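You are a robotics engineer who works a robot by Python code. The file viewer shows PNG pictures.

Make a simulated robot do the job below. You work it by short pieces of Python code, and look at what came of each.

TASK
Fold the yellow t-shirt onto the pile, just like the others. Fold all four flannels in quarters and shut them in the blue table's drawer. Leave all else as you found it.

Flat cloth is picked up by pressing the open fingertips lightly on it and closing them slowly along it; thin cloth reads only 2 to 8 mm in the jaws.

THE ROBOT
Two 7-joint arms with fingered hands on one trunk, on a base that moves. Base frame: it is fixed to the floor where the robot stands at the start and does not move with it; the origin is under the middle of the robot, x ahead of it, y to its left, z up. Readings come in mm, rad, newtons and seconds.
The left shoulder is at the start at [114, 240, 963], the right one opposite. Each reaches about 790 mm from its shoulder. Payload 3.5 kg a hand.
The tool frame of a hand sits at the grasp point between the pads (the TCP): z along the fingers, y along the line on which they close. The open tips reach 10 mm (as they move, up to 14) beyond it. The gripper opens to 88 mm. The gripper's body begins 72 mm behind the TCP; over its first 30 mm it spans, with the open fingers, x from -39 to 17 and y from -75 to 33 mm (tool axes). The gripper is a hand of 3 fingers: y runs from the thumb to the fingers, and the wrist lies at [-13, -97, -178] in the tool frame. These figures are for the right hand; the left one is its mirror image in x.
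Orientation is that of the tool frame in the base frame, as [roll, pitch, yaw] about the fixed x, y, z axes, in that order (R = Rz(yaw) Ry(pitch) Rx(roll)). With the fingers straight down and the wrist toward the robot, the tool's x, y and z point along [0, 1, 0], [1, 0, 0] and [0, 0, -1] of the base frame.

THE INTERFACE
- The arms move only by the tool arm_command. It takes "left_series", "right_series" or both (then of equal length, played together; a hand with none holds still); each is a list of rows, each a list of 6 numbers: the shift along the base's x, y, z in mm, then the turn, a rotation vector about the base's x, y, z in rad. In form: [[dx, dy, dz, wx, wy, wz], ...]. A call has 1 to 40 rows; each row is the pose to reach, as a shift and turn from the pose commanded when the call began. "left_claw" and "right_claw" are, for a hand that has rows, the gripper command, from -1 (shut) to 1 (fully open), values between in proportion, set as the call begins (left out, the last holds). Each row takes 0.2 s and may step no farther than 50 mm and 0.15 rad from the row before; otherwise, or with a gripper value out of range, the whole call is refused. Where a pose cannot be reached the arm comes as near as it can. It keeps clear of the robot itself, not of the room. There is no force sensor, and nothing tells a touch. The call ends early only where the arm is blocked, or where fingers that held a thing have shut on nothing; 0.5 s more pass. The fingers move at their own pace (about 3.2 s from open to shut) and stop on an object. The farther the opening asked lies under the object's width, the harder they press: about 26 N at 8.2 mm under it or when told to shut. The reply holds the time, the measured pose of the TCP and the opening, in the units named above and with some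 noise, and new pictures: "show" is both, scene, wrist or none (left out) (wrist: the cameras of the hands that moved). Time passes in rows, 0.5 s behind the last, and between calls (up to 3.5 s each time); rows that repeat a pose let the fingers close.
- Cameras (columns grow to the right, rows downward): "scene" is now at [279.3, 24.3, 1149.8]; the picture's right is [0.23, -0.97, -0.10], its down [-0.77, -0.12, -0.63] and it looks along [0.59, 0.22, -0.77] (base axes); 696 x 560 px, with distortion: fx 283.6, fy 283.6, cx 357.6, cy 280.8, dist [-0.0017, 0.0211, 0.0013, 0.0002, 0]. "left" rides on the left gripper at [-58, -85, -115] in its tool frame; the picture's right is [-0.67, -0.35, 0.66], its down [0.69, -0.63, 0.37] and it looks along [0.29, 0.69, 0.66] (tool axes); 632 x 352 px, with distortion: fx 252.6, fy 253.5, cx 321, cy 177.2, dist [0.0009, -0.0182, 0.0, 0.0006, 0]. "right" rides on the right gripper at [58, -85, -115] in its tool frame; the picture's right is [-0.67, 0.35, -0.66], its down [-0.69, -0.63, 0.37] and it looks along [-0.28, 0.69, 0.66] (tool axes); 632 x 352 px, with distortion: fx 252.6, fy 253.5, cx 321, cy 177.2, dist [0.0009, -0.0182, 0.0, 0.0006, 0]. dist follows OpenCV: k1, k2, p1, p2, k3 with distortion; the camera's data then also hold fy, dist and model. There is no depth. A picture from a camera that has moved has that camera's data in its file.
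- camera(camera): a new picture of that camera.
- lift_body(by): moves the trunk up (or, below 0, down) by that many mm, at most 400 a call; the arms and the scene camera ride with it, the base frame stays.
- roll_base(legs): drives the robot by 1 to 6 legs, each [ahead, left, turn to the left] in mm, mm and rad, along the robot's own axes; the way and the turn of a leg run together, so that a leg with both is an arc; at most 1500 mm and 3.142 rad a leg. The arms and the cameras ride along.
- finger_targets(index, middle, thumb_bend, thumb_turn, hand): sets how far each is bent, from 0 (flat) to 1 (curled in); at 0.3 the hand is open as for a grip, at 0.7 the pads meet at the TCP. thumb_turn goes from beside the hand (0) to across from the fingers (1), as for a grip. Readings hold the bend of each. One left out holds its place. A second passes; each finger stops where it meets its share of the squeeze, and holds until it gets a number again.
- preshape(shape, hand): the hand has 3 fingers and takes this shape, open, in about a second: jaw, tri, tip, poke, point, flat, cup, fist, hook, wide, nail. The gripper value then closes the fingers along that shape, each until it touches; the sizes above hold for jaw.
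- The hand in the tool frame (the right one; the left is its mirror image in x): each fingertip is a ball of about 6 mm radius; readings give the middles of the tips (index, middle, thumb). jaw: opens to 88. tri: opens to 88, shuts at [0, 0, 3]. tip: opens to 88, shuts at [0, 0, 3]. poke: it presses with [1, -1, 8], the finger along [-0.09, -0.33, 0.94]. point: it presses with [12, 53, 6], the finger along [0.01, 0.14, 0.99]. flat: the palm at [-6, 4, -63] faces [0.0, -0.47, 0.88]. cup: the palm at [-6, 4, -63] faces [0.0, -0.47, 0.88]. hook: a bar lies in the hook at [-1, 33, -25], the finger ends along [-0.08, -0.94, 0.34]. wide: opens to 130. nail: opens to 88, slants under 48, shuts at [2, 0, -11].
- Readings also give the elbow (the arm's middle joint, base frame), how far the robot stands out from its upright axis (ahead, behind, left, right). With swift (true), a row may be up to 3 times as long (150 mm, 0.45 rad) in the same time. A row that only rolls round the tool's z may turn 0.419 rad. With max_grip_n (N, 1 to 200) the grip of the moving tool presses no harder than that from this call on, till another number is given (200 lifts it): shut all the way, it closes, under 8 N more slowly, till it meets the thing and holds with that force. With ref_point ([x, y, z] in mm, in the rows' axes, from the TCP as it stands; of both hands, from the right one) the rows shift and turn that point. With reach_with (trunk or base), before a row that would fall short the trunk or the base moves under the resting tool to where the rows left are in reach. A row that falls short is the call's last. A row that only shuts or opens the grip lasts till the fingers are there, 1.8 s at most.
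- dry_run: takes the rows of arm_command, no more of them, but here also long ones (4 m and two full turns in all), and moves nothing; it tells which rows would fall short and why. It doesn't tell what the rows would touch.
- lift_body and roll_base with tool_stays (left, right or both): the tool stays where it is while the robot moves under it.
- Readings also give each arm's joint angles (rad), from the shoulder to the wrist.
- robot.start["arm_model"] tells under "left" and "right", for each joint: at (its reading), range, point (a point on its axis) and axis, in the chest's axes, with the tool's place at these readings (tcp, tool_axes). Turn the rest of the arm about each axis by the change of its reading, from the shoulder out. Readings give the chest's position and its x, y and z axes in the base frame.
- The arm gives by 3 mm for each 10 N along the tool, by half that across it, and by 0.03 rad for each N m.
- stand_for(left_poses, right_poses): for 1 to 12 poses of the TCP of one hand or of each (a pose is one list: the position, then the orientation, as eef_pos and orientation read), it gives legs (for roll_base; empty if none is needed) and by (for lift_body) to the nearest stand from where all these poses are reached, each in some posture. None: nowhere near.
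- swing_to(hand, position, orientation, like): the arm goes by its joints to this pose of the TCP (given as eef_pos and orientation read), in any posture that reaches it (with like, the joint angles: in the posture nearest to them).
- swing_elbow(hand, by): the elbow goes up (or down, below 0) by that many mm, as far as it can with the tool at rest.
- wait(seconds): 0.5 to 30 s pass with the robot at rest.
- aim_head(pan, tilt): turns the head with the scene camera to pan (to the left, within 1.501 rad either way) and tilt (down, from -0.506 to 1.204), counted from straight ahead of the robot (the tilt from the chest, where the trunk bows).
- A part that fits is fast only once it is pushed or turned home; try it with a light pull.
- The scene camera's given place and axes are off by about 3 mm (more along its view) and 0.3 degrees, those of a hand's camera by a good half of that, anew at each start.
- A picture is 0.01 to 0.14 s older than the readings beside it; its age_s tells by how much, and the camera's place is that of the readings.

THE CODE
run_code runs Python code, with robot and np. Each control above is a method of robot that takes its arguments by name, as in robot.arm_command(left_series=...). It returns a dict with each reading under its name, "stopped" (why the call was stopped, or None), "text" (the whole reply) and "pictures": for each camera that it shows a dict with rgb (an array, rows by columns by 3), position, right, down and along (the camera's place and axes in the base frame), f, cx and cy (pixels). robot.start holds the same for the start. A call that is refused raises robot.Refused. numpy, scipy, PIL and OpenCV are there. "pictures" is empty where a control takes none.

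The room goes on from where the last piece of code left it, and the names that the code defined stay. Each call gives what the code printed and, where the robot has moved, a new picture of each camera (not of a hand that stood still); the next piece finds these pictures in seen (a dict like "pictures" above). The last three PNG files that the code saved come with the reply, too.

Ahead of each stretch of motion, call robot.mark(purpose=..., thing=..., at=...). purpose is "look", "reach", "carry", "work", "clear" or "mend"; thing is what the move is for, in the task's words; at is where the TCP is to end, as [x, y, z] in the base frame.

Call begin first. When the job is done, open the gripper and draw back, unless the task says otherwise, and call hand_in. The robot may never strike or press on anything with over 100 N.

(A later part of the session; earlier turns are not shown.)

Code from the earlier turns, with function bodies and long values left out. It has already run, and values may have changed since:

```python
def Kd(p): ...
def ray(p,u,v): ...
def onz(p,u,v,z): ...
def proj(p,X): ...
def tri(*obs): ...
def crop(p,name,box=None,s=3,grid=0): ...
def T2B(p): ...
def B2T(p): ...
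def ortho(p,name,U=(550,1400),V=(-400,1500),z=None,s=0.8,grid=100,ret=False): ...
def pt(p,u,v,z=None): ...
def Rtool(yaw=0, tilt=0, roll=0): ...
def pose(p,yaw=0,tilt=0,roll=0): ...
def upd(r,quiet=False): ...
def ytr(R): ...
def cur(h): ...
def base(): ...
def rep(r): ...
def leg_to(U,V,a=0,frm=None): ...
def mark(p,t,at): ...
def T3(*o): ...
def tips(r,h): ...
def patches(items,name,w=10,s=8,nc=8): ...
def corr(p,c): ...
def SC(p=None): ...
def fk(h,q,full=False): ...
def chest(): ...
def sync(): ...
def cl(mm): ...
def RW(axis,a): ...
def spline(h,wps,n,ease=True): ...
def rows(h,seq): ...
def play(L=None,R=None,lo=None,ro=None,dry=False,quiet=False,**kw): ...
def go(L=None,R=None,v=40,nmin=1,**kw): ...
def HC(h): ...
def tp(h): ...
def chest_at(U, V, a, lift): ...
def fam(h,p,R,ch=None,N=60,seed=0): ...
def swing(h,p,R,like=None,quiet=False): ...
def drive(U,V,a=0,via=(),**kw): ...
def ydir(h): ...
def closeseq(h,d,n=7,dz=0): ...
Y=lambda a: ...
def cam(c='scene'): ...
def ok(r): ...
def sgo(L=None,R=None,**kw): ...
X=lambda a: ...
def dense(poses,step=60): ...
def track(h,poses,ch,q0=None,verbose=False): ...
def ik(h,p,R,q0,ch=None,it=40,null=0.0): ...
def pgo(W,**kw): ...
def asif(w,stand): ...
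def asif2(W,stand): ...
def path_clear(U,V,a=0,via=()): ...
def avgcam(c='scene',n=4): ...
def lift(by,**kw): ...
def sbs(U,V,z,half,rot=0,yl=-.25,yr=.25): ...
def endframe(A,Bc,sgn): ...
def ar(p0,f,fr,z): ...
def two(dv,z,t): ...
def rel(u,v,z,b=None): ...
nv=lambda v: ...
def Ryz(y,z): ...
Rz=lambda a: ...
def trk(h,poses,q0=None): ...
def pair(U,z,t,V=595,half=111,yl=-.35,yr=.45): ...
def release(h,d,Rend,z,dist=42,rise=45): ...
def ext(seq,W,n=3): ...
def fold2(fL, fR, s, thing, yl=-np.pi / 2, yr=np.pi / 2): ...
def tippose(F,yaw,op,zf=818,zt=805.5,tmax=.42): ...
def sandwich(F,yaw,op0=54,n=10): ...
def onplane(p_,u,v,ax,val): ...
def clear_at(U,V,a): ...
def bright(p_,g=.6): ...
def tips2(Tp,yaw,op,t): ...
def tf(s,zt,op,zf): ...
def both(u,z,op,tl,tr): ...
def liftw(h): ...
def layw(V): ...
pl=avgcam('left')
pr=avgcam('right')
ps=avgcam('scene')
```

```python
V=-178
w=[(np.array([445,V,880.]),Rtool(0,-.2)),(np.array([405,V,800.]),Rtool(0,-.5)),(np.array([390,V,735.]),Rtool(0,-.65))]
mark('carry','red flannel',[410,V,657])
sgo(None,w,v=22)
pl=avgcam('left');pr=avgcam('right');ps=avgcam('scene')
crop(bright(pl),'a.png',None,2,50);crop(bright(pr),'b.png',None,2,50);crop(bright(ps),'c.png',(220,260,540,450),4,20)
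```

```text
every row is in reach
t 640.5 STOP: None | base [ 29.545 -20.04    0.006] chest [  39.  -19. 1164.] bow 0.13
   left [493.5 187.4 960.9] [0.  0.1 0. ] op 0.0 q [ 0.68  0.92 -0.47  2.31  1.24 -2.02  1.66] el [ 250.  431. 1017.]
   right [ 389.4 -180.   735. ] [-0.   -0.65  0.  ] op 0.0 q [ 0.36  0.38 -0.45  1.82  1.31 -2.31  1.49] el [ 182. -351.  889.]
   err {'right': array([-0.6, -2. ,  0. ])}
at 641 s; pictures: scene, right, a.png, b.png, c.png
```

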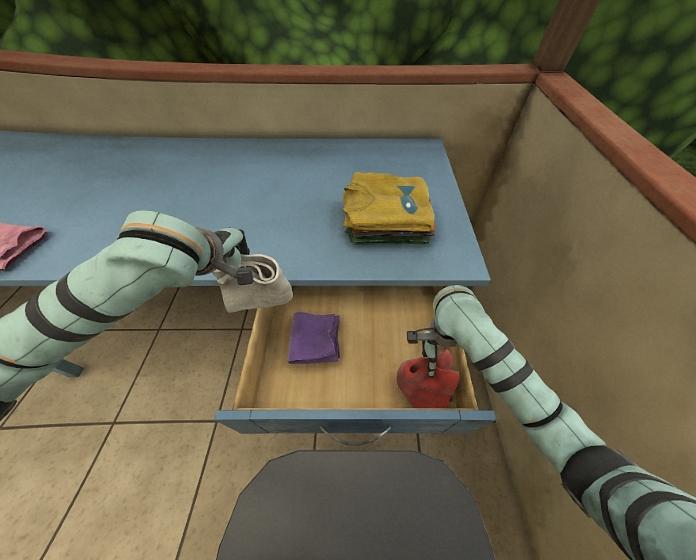

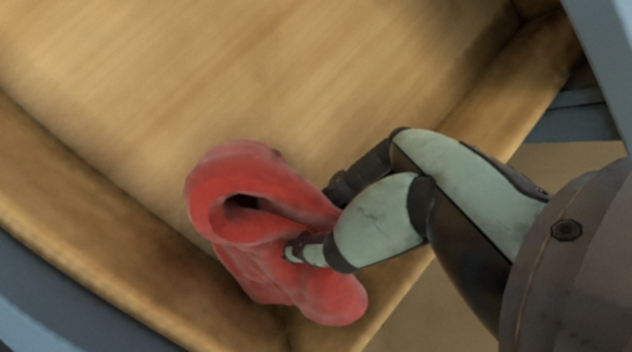

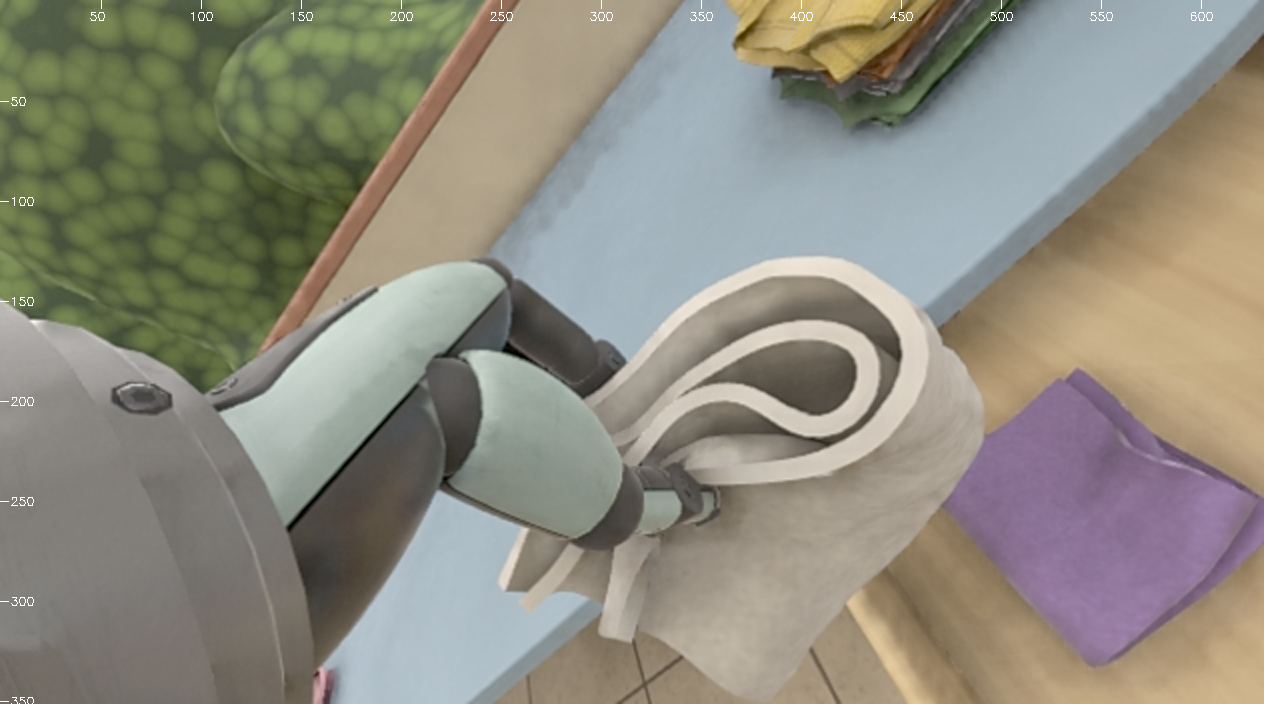

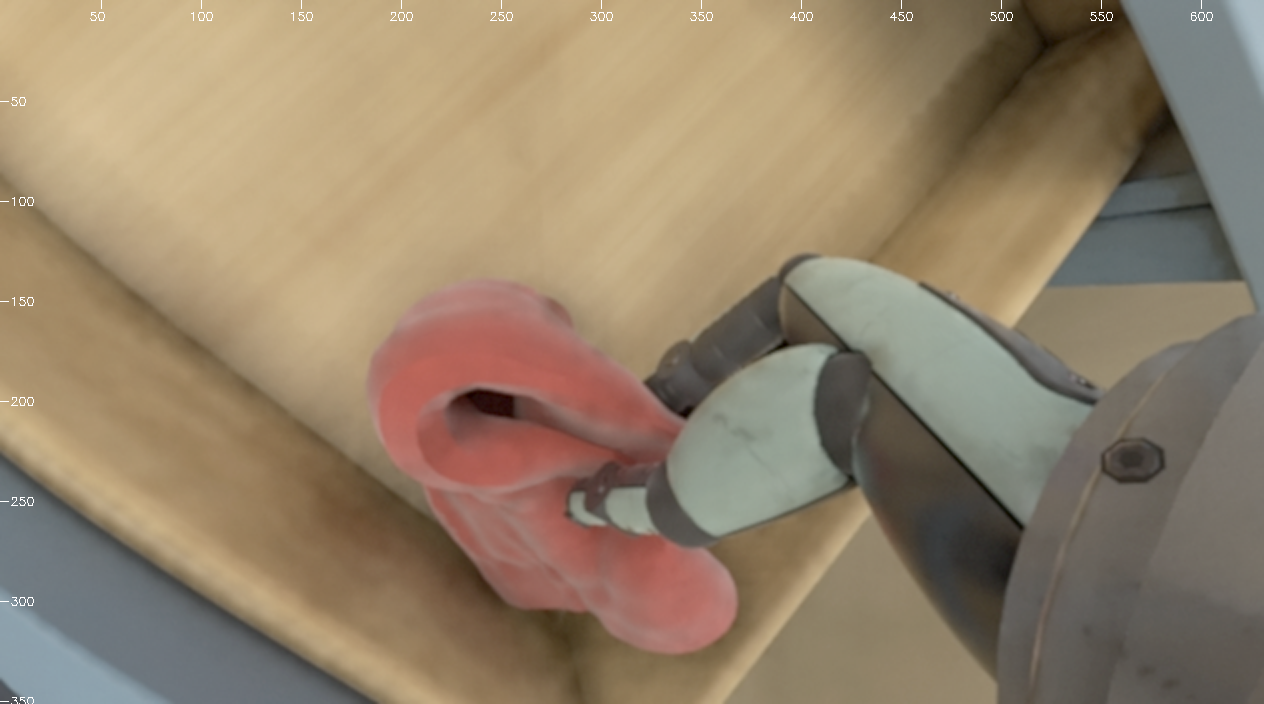

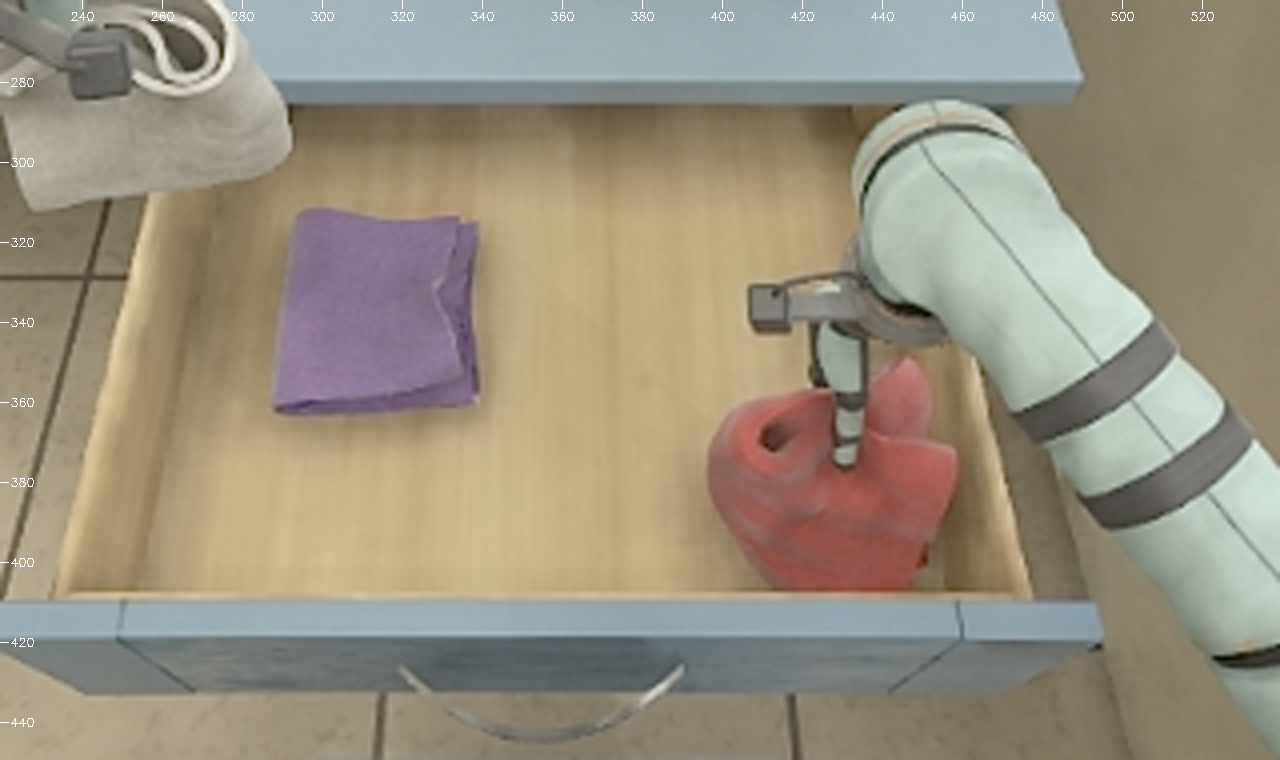

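```python
w=[(np.array([402,-177,700.]),Rtool(0,-.72)),(np.array([420,-175,659.]),Rtool(0,-.85))]
sgo(None,w,v=14)
pr=avgcam('right');ps=avgcam('scene')
crop(bright(pr),'b.png',None,2,50);crop(bright(ps),'c.png',(220,260,540,450),4,20)
print(tp('right'))
```

```text
every row is in reach
t 642.6 STOP: None | base [ 29.545 -20.04    0.006] chest [  40.  -19. 1164.] bow 0.13
   left [493.5 187.5 960.9] [0.  0.1 0. ] op 0.0 q [ 0.68  0.92 -0.47  2.31  1.24 -2.02  1.66] el [ 249.  431. 1017.]
   right [ 420.2 -177.6  659. ] [ 0.   -0.85  0.  ] op 0.0 q [ 0.54  0.28 -0.48  1.25  1.22 -2.05  1.18] el [ 232. -313.  902.]
   err {'right': array([ 0.2, -2.6, -0. ])}
[[ 418.4 -172.3  657. ]
 [ 418.9 -186.9  655.6]
 [ 406.1 -177.7  669.7]]
at 643 s; pictures: scene, right, b.png, c.png
```

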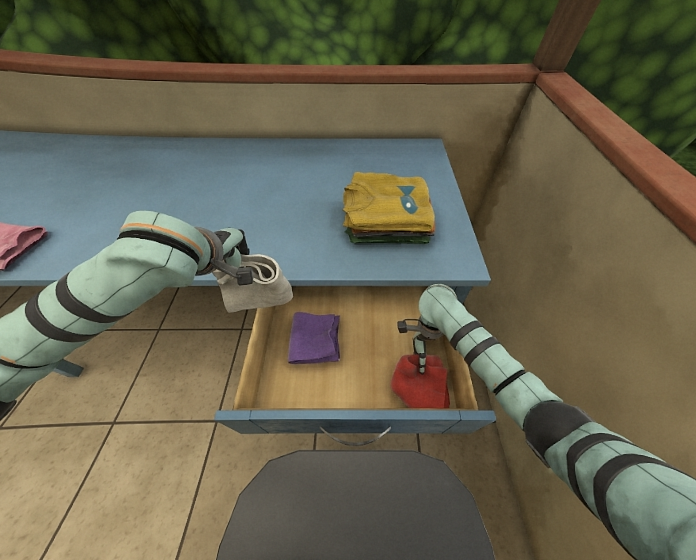

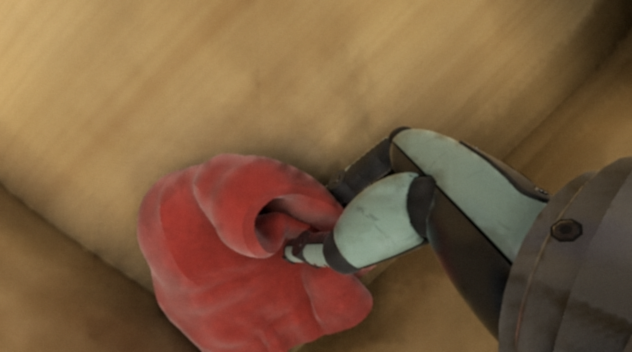

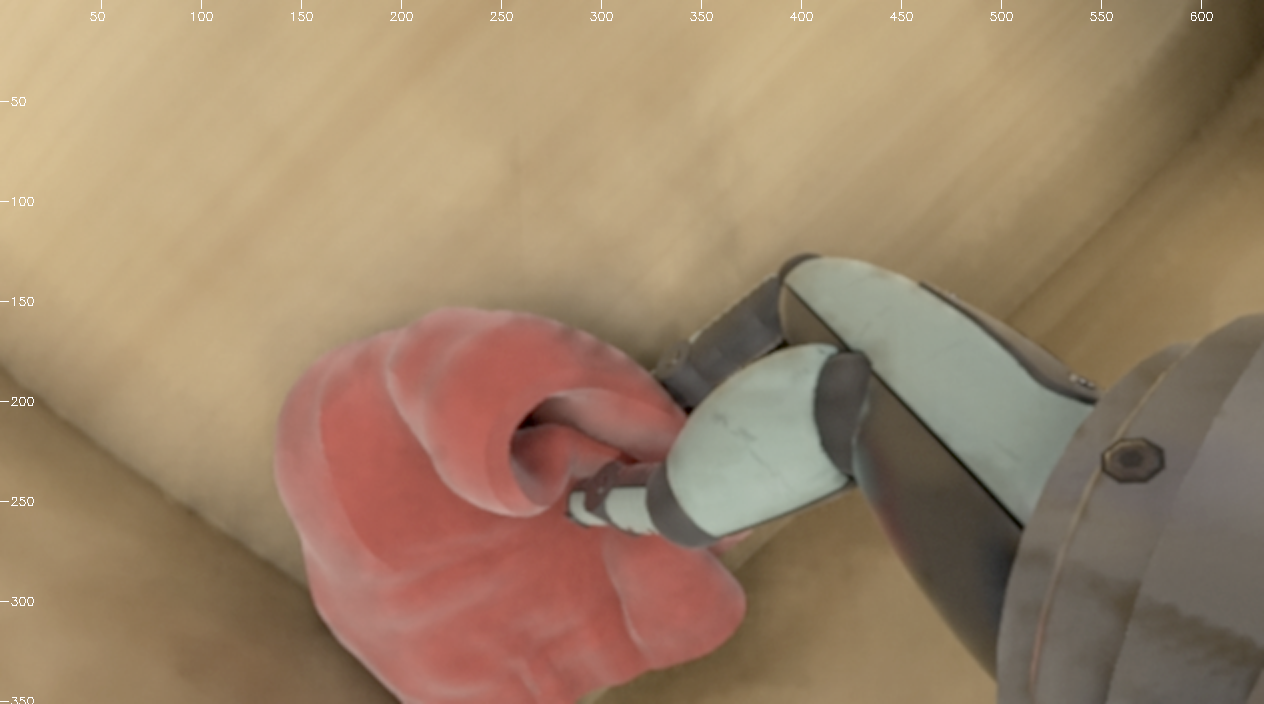

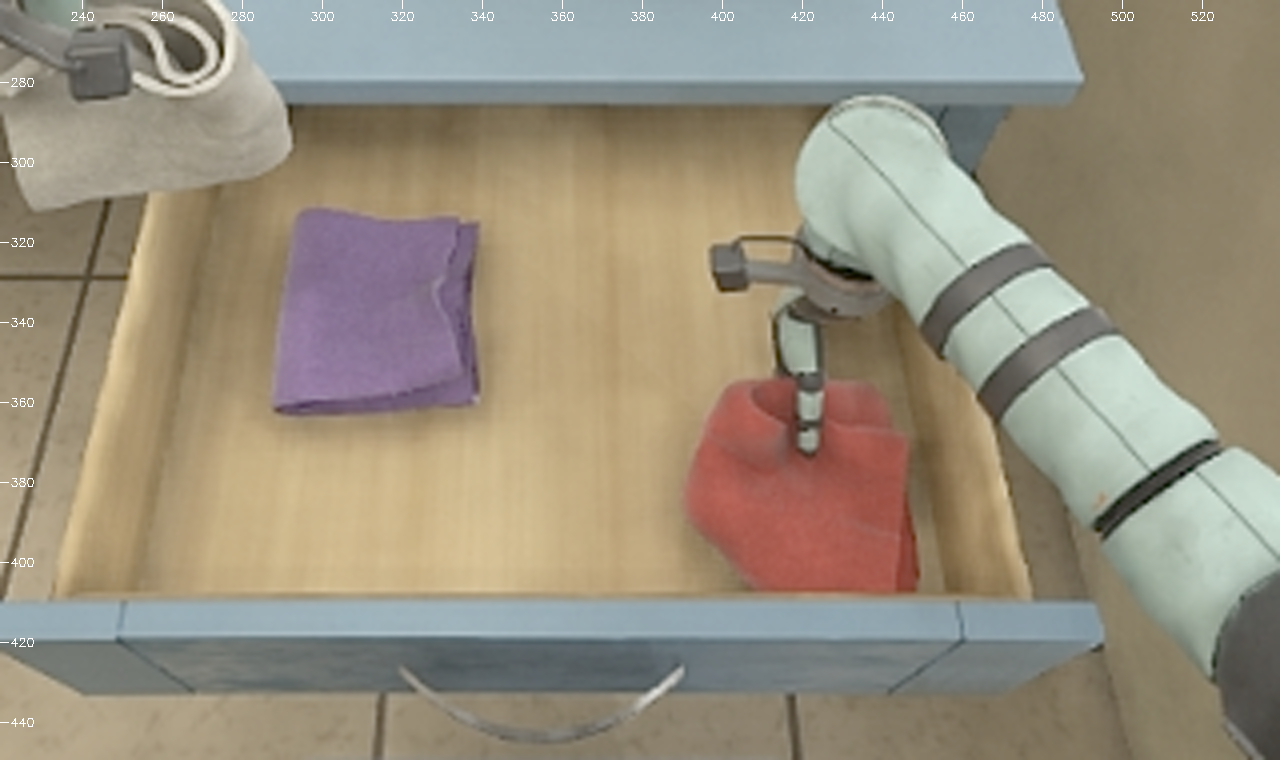

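```python
def stretch(p_,box,name,s=5,ch=None):
    x0,y0,x1,y1=box; im=p_['rgb'].astype('f4'); g=im.mean(2) if ch is None else im[...,ch]
    sub=g[y0:y1,x0:x1]; lo_,hi_=np.percentile(sub,[1,80]); g=np.clip((g-lo_)/(hi_-lo_),0,1)*255
    crop(np.repeat(g[...,None],3,2).astype('u1'),name,box,s,20)
pl=avgcam('left')
stretch(pr,(110,130,400,352),'a.png',4)
crop(bright(ps),'b.png',(380,340,470,420),10,10)
ortho(bright(pr),'c.png',U=(280,500),V=(-280,-40),z=640,s=4,grid=20)
print(B2T(pr['position']))
```

```text
[ 450.717 -120.771  797.293]
at 643 s; pictures: a.png, b.png, c.png
```

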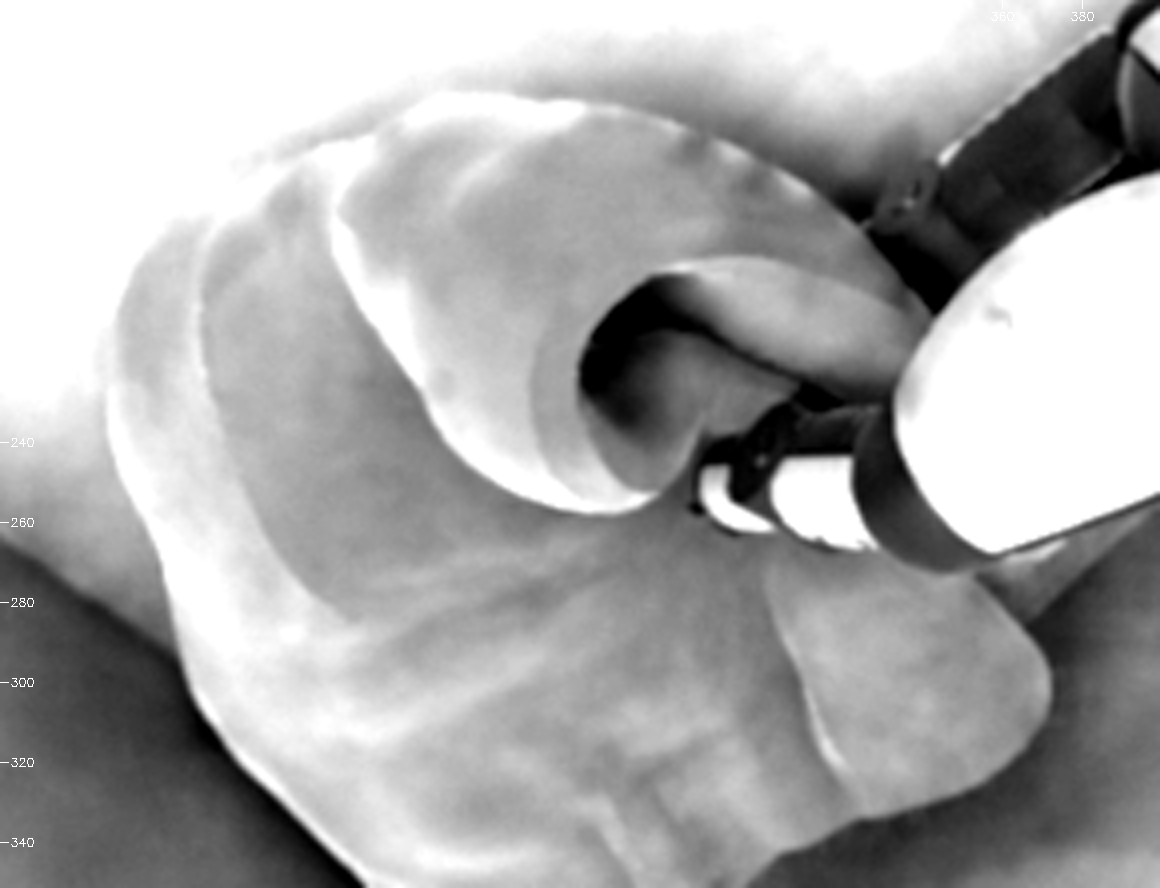

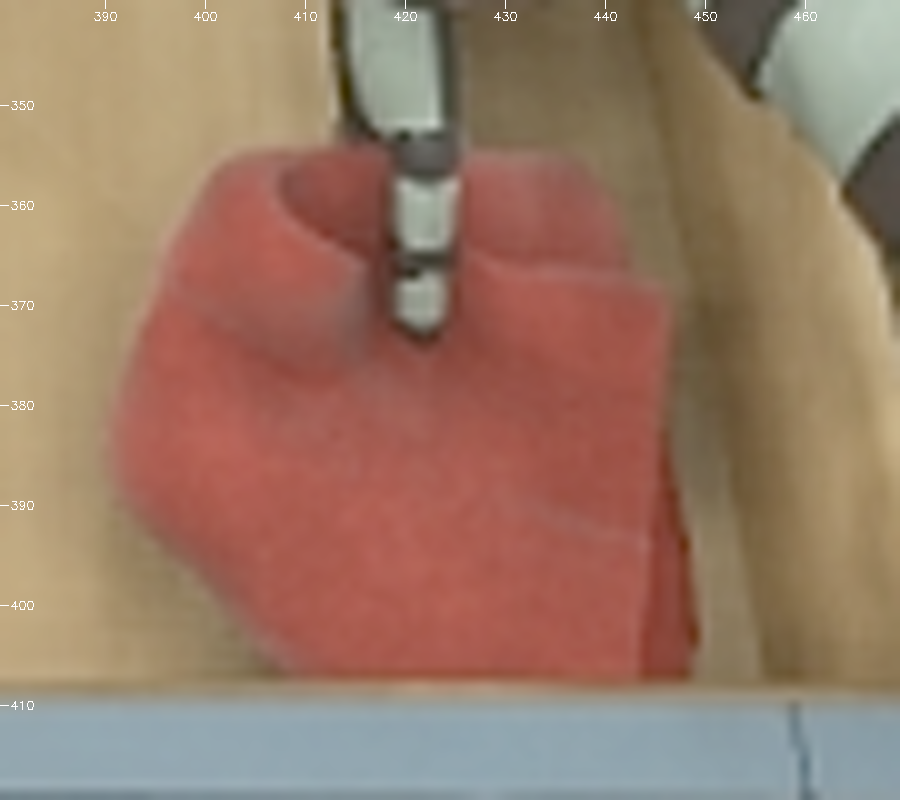

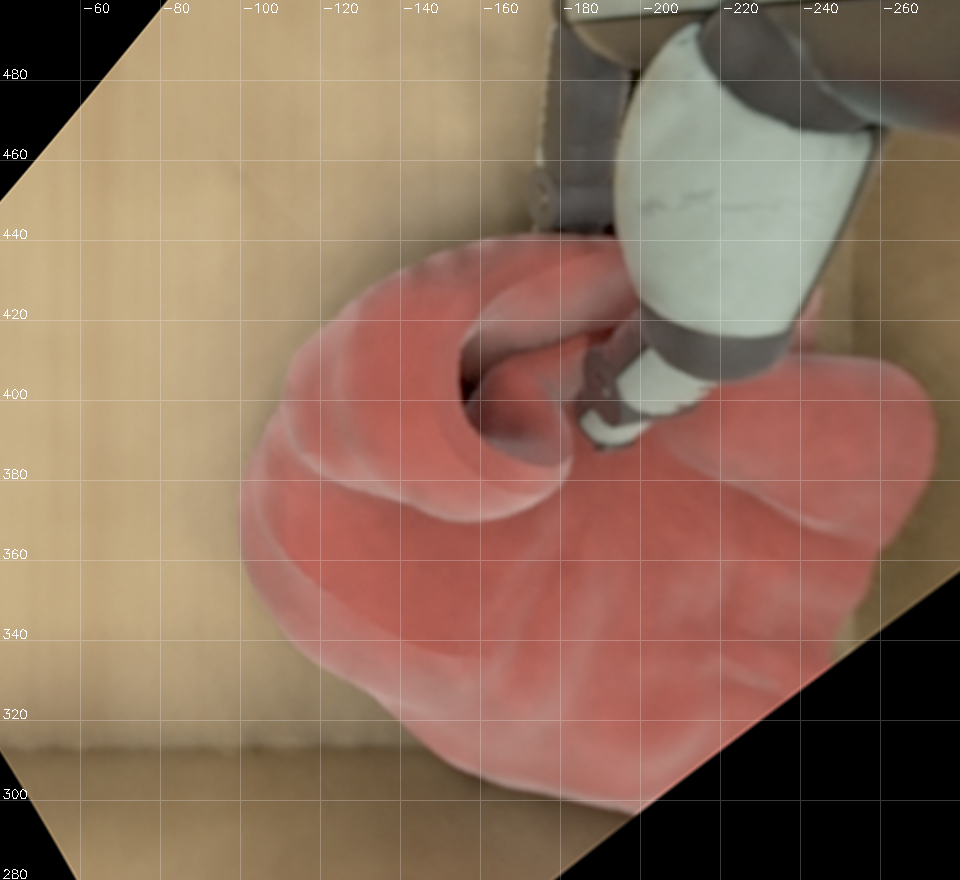

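```python
w=[(np.array([415,-178,715.]),Rtool(0,-.7)),(np.array([385,-178,765.]),Rtool(0,-.55)),(np.array([352,-178,758.]),Rtool(0,-.5))]
mark('mend','red flannel',w[-1][0])
sgo(None,w,v=18)
pr=avgcam('right');ps=avgcam('scene')
crop(bright(pr),'b.png',None,2,50);crop(bright(ps),'c.png',(360,300,500,440),7,20)
```

```text
every row is in reach
t 644.9 STOP: None | base [ 29.545 -20.04    0.006] chest [  39.  -19. 1164.] bow 0.12
   left [493.5 187.4 960.9] [0.  0.1 0. ] op 0.0 q [ 0.68  0.92 -0.47  2.31  1.24 -2.02  1.66] el [ 250.  431. 1017.]
   right [ 351.4 -180.3  758. ] [-0.  -0.5  0. ] op 0.0 q [ 0.21  0.43 -0.48  2.11  1.2  -2.31  1.55] el [ 136. -369.  884.]
   err {'right': array([-0.6, -2.3,  0. ])}
at 645 s; pictures: scene, right, b.png, c.png
```

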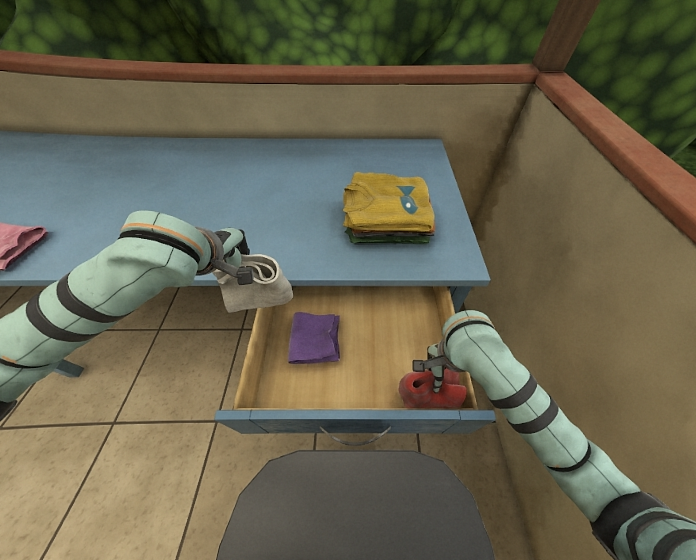

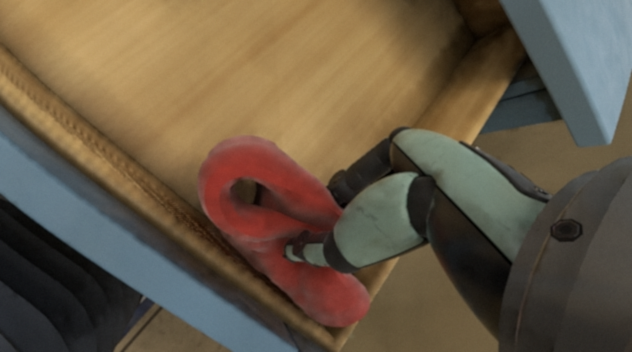

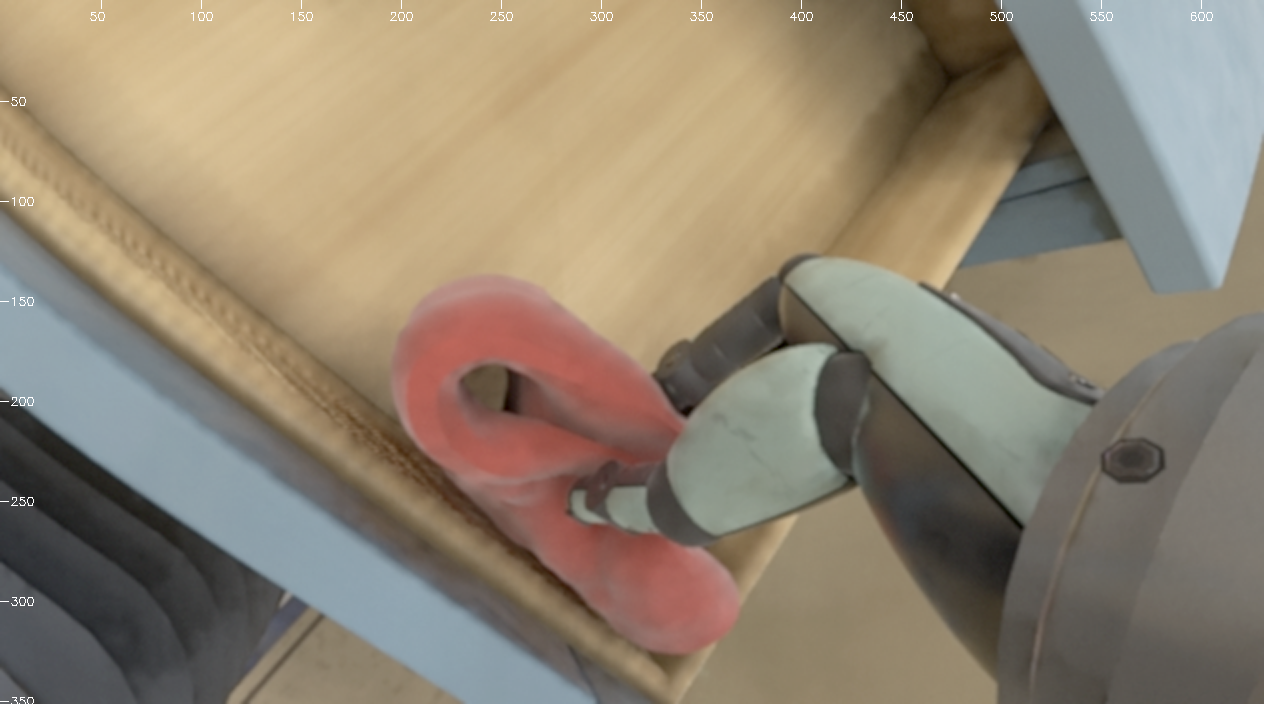

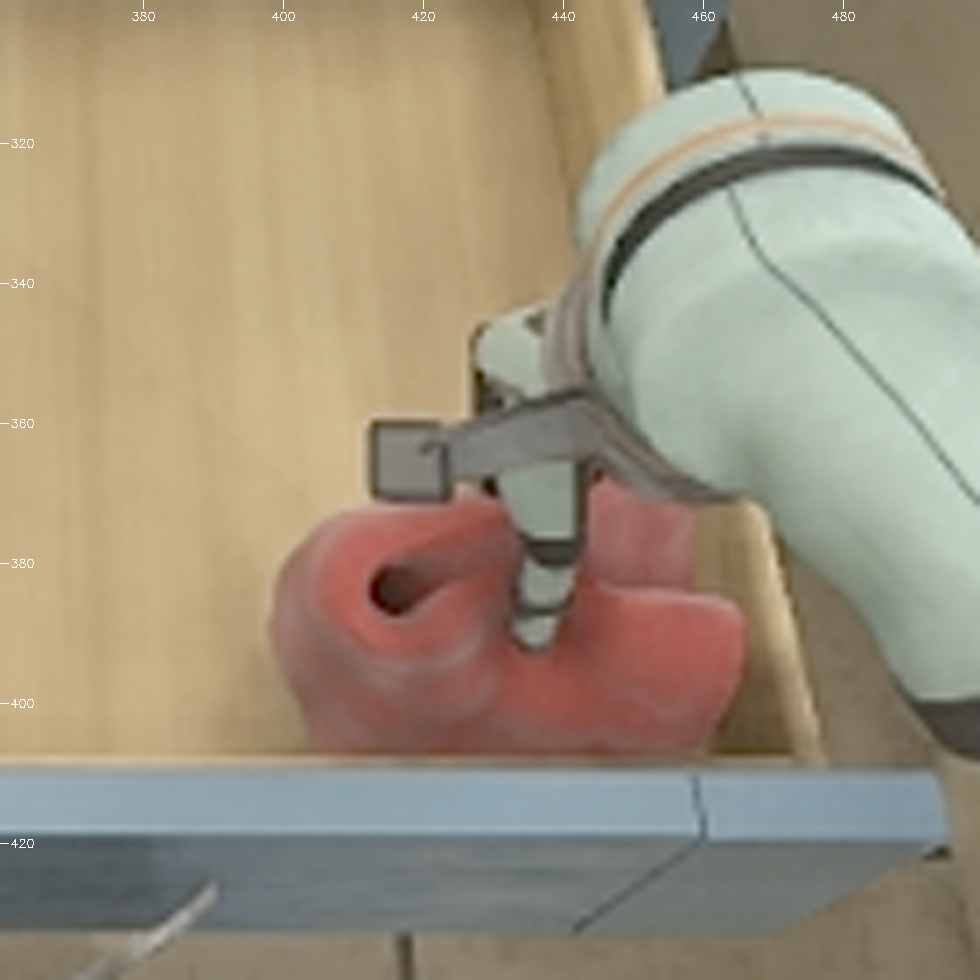

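```python
print(pt(pr,242,192,650),pt(pr,242,192,770),pt(ps,399,390,660))
w=[(np.array([358,-178,738.]),Rtool(0,-.5)),(np.array([395,-178,724.]),Rtool(0,-.58)),(np.array([435,-178,695.]),Rtool(0,-.66)),(np.array([458,-178,659.]),Rtool(0,-.7))]
mark('carry','red flannel',w[-1][0])
sgo(None,w,v=16)
pr=avgcam('right');ps=avgcam('scene')
crop(bright(pr),'b.png',None,2,50);crop(bright(ps),'c.png',(340,260,500,440),6,20)
ortho(bright(pr),'a.png',U=(280,520),V=(-280,-40),z=640,s=4,grid=20)
```

```text
[ 345.541 -150.149  650.   ] [ 339.404 -137.267  770.   ] [ 362.218 -119.741  660.   ]
every row is in reach
t 647.5 STOP: None | base [ 29.545 -20.04    0.006] chest [  40.  -19. 1164.] bow 0.13
   left [493.6 187.5 960.8] [0.  0.1 0. ] op 0.0 q [ 0.68  0.92 -0.47  2.31  1.24 -2.02  1.66] el [ 249.  431. 1018.]
   right [ 458.3 -180.9  658.9] [-0.  -0.7 -0. ] op 0.0 q [ 0.57  0.31 -0.5   1.24  1.09 -1.86  1.1 ] el [ 241. -318.  908.]
   err {'right': array([ 0.3, -2.9, -0.1])}
at 648 s; pictures: scene, right, b.png, c.png, a.png
```

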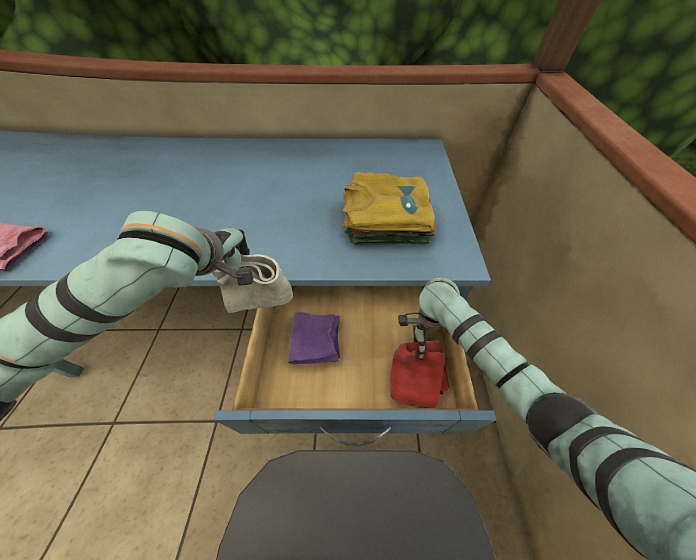

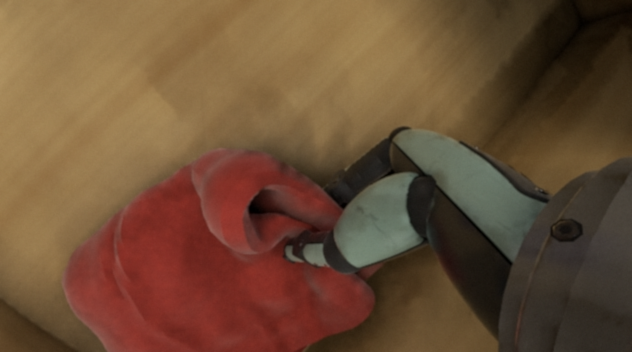

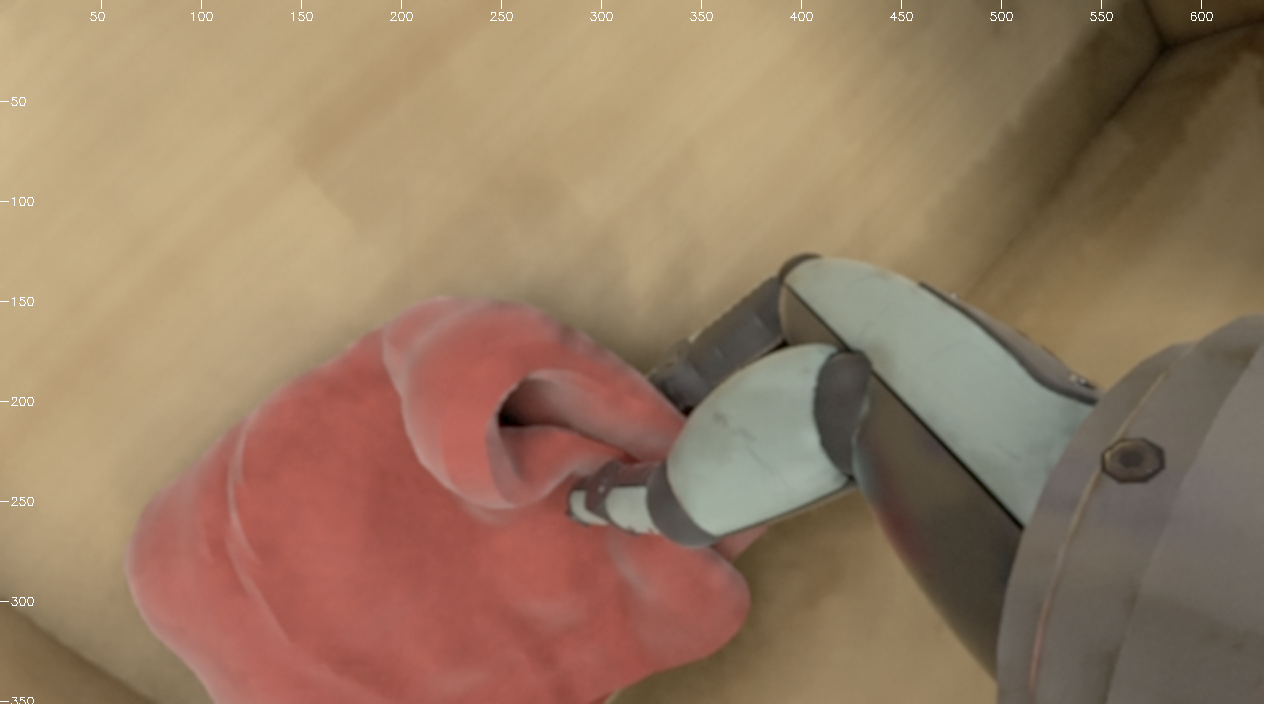

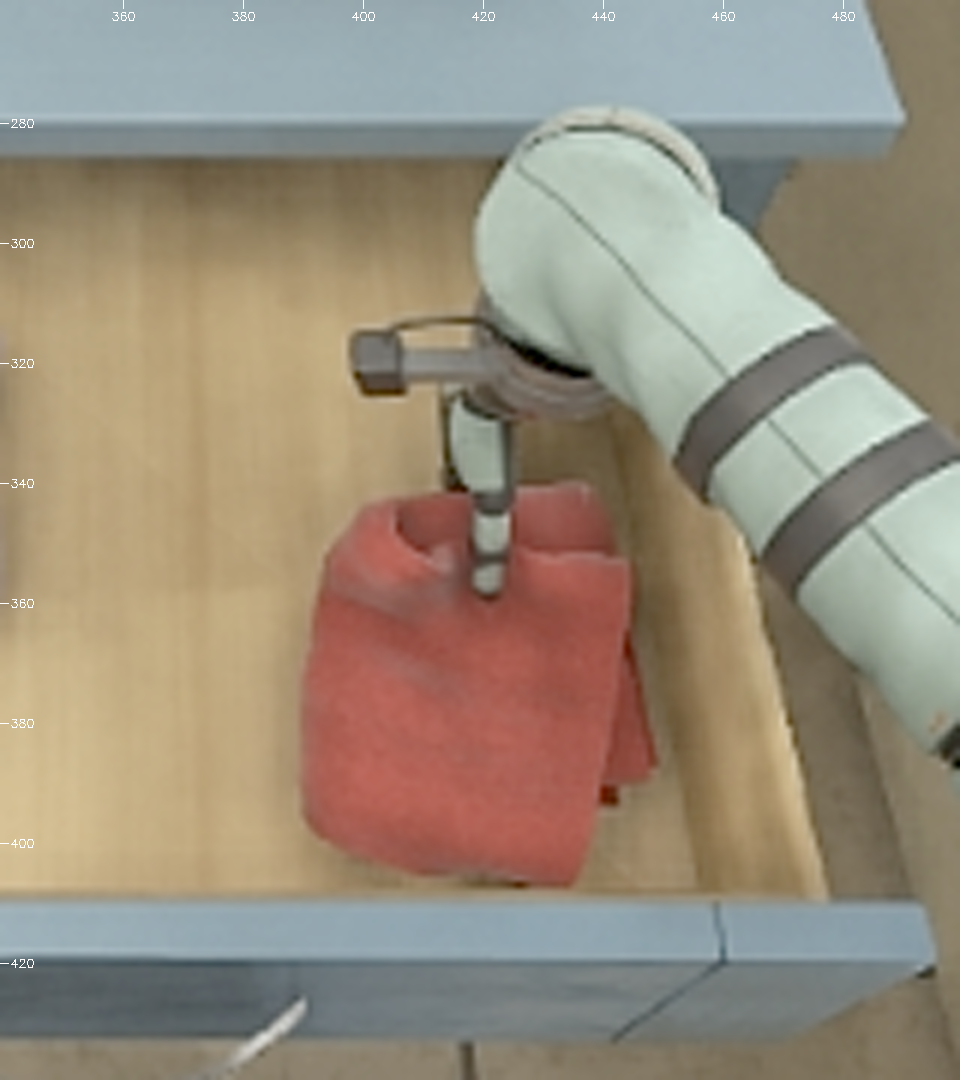

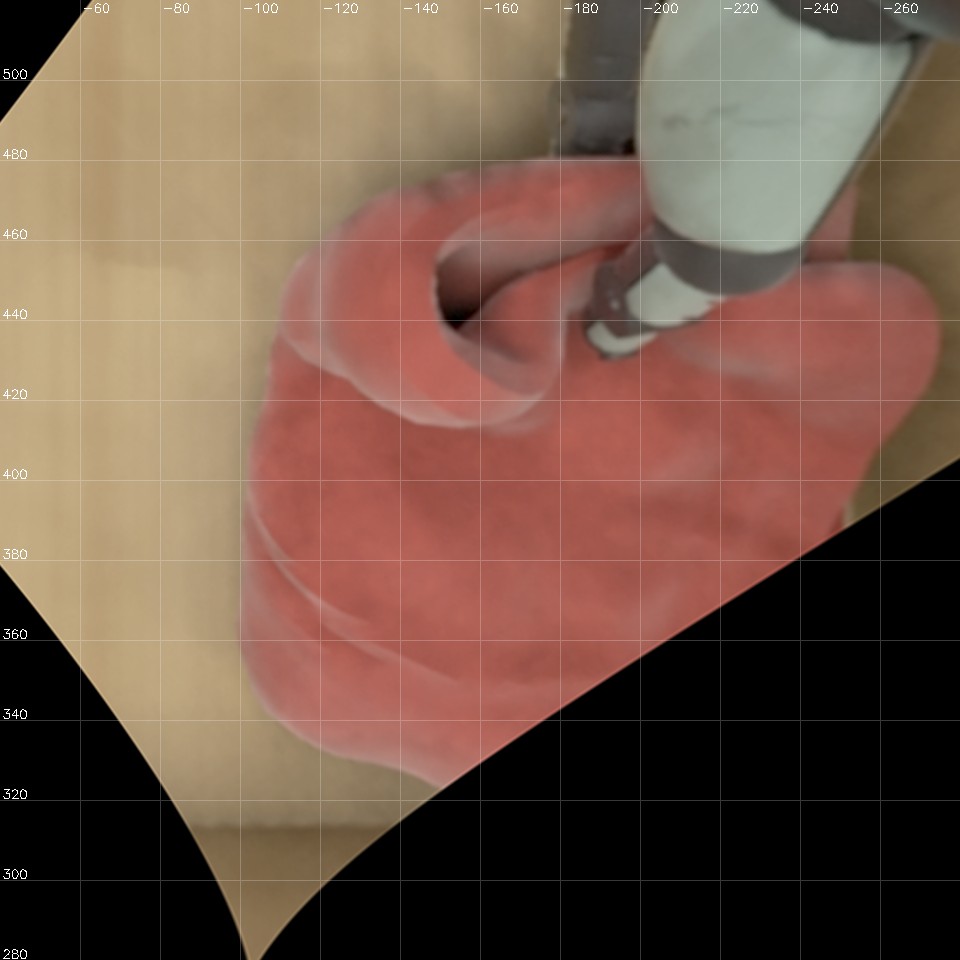

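```python
ps=avgcam('scene')
crop(bright(ps),'a.png',(380,330,470,420),11,10)
stretch(ps,(380,330,470,420),'b.png',11,ch=0)
for nm,u,v,z in[('up NR',434.5,406.5,648),('low1',448.5,388,638),('low2',442.5,393,630),('low far',438,340,665),('up far',444,353,685),('NL',391,397,645),('FL',396,349,660)]: print(nm,pt(ps,u,v,z).round(0))
print(tp('right'))
```

```text
up NR [ 329. -202.  648.]
low1 [ 375. -246.  638.]
low2 [ 365. -231.  630.]
low far [ 490. -233.  665.]
up far [ 446. -236.  685.]
NL [ 350. -101.  645.]
FL [ 466. -120.  660.]
[[ 455.8 -175.4  657. ]
 [ 456.8 -189.3  656. ]
 [ 443.3 -180.9  666.2]]
at 648 s; pictures: a.png, b.png
```

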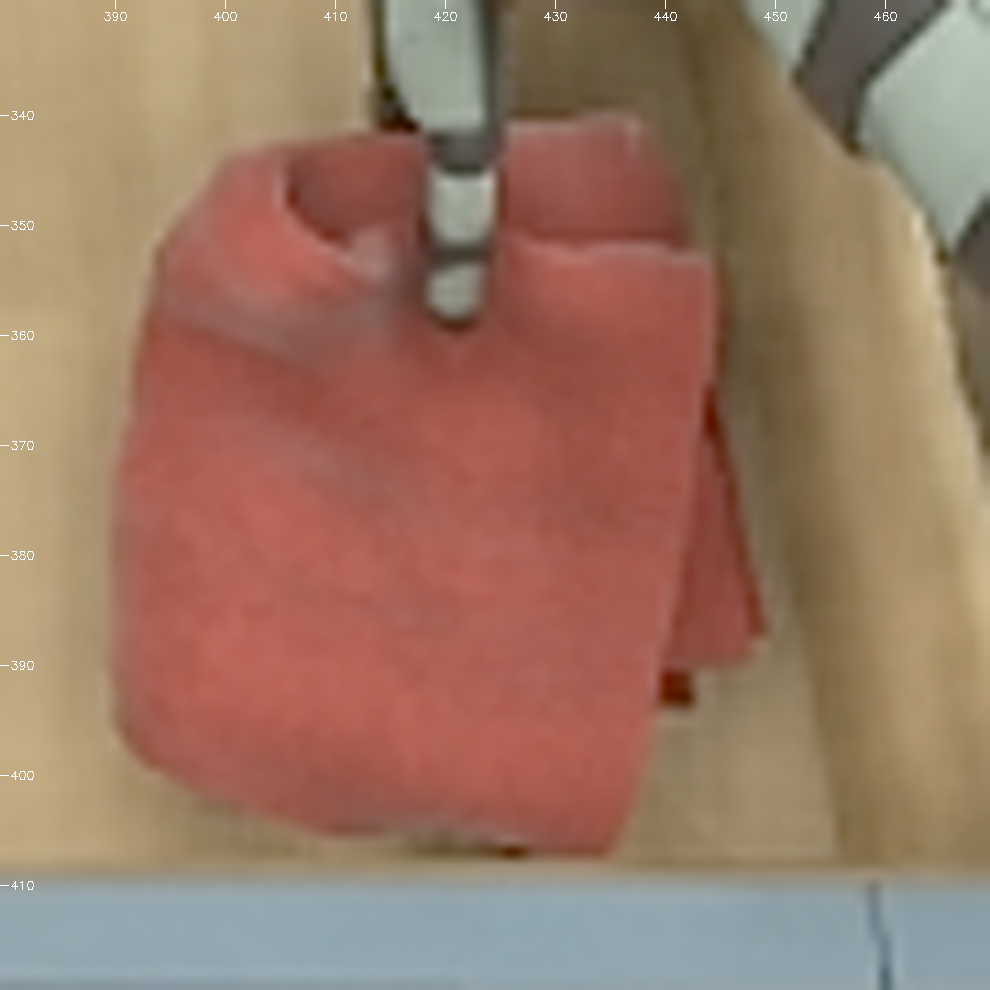

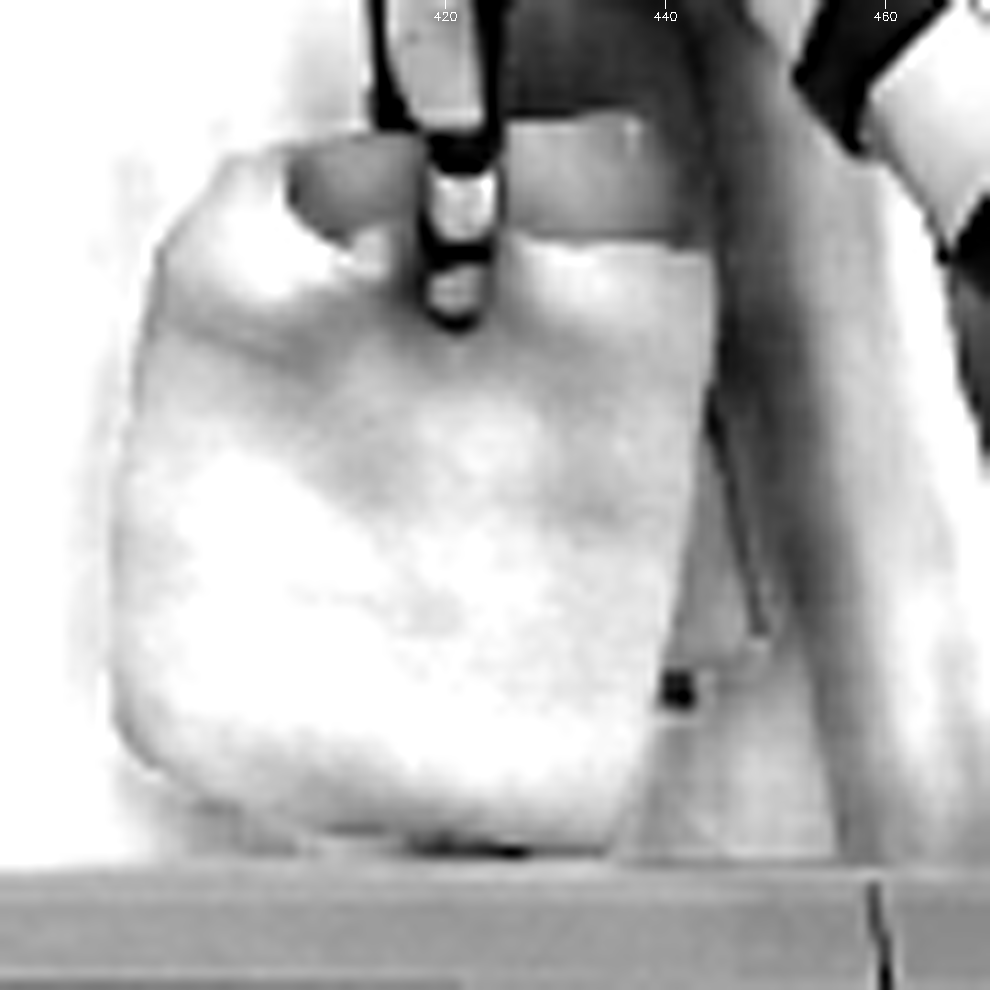

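```python
sq=release('right',(1,0),Rtool(0,-.35),657,dist=36,rise=32)
r=play(None,sq,dry=True)
if ok(r):
    mark('clear','red flannel',sq[-1][0])
    play(None,sq,ro=36)
pr=avgcam('right');ps=avgcam('scene')
crop(bright(pr),'b.png',None,2,50);crop(bright(ps),'c.png',(370,310,480,420),9,10)
ortho(bright(pr),'a.png',U=(300,560),V=(-280,-40),z=645,s=4,grid=20)
print(tp('right'))
```

```text
every row is in reach
t 650.1 STOP: None | base [ 29.545 -20.04    0.006] chest [  40.  -19. 1164.] bow 0.13
   left [493.6 187.5 960.8] [0.  0.1 0. ] op 0.0 q [ 0.68  0.92 -0.47  2.31  1.24 -2.02  1.66] el [ 249.  431. 1017.]
   right [ 504.1 -180.5  688.5] [-0.   -0.35 -0.  ] op 38.2 q [ 0.51  0.38 -0.52  1.47  0.83 -1.63  1.09] el [ 226. -341.  905.]
   err {'right': array([ 0.1, -2.5, -0.5])}
[[ 524.9 -175.6  677.6]
 [ 525.5 -189.5  677.8]
 [ 480.4 -180.6  695.4]]
at 650 s; pictures: scene, right, b.png, c.png, a.png
```

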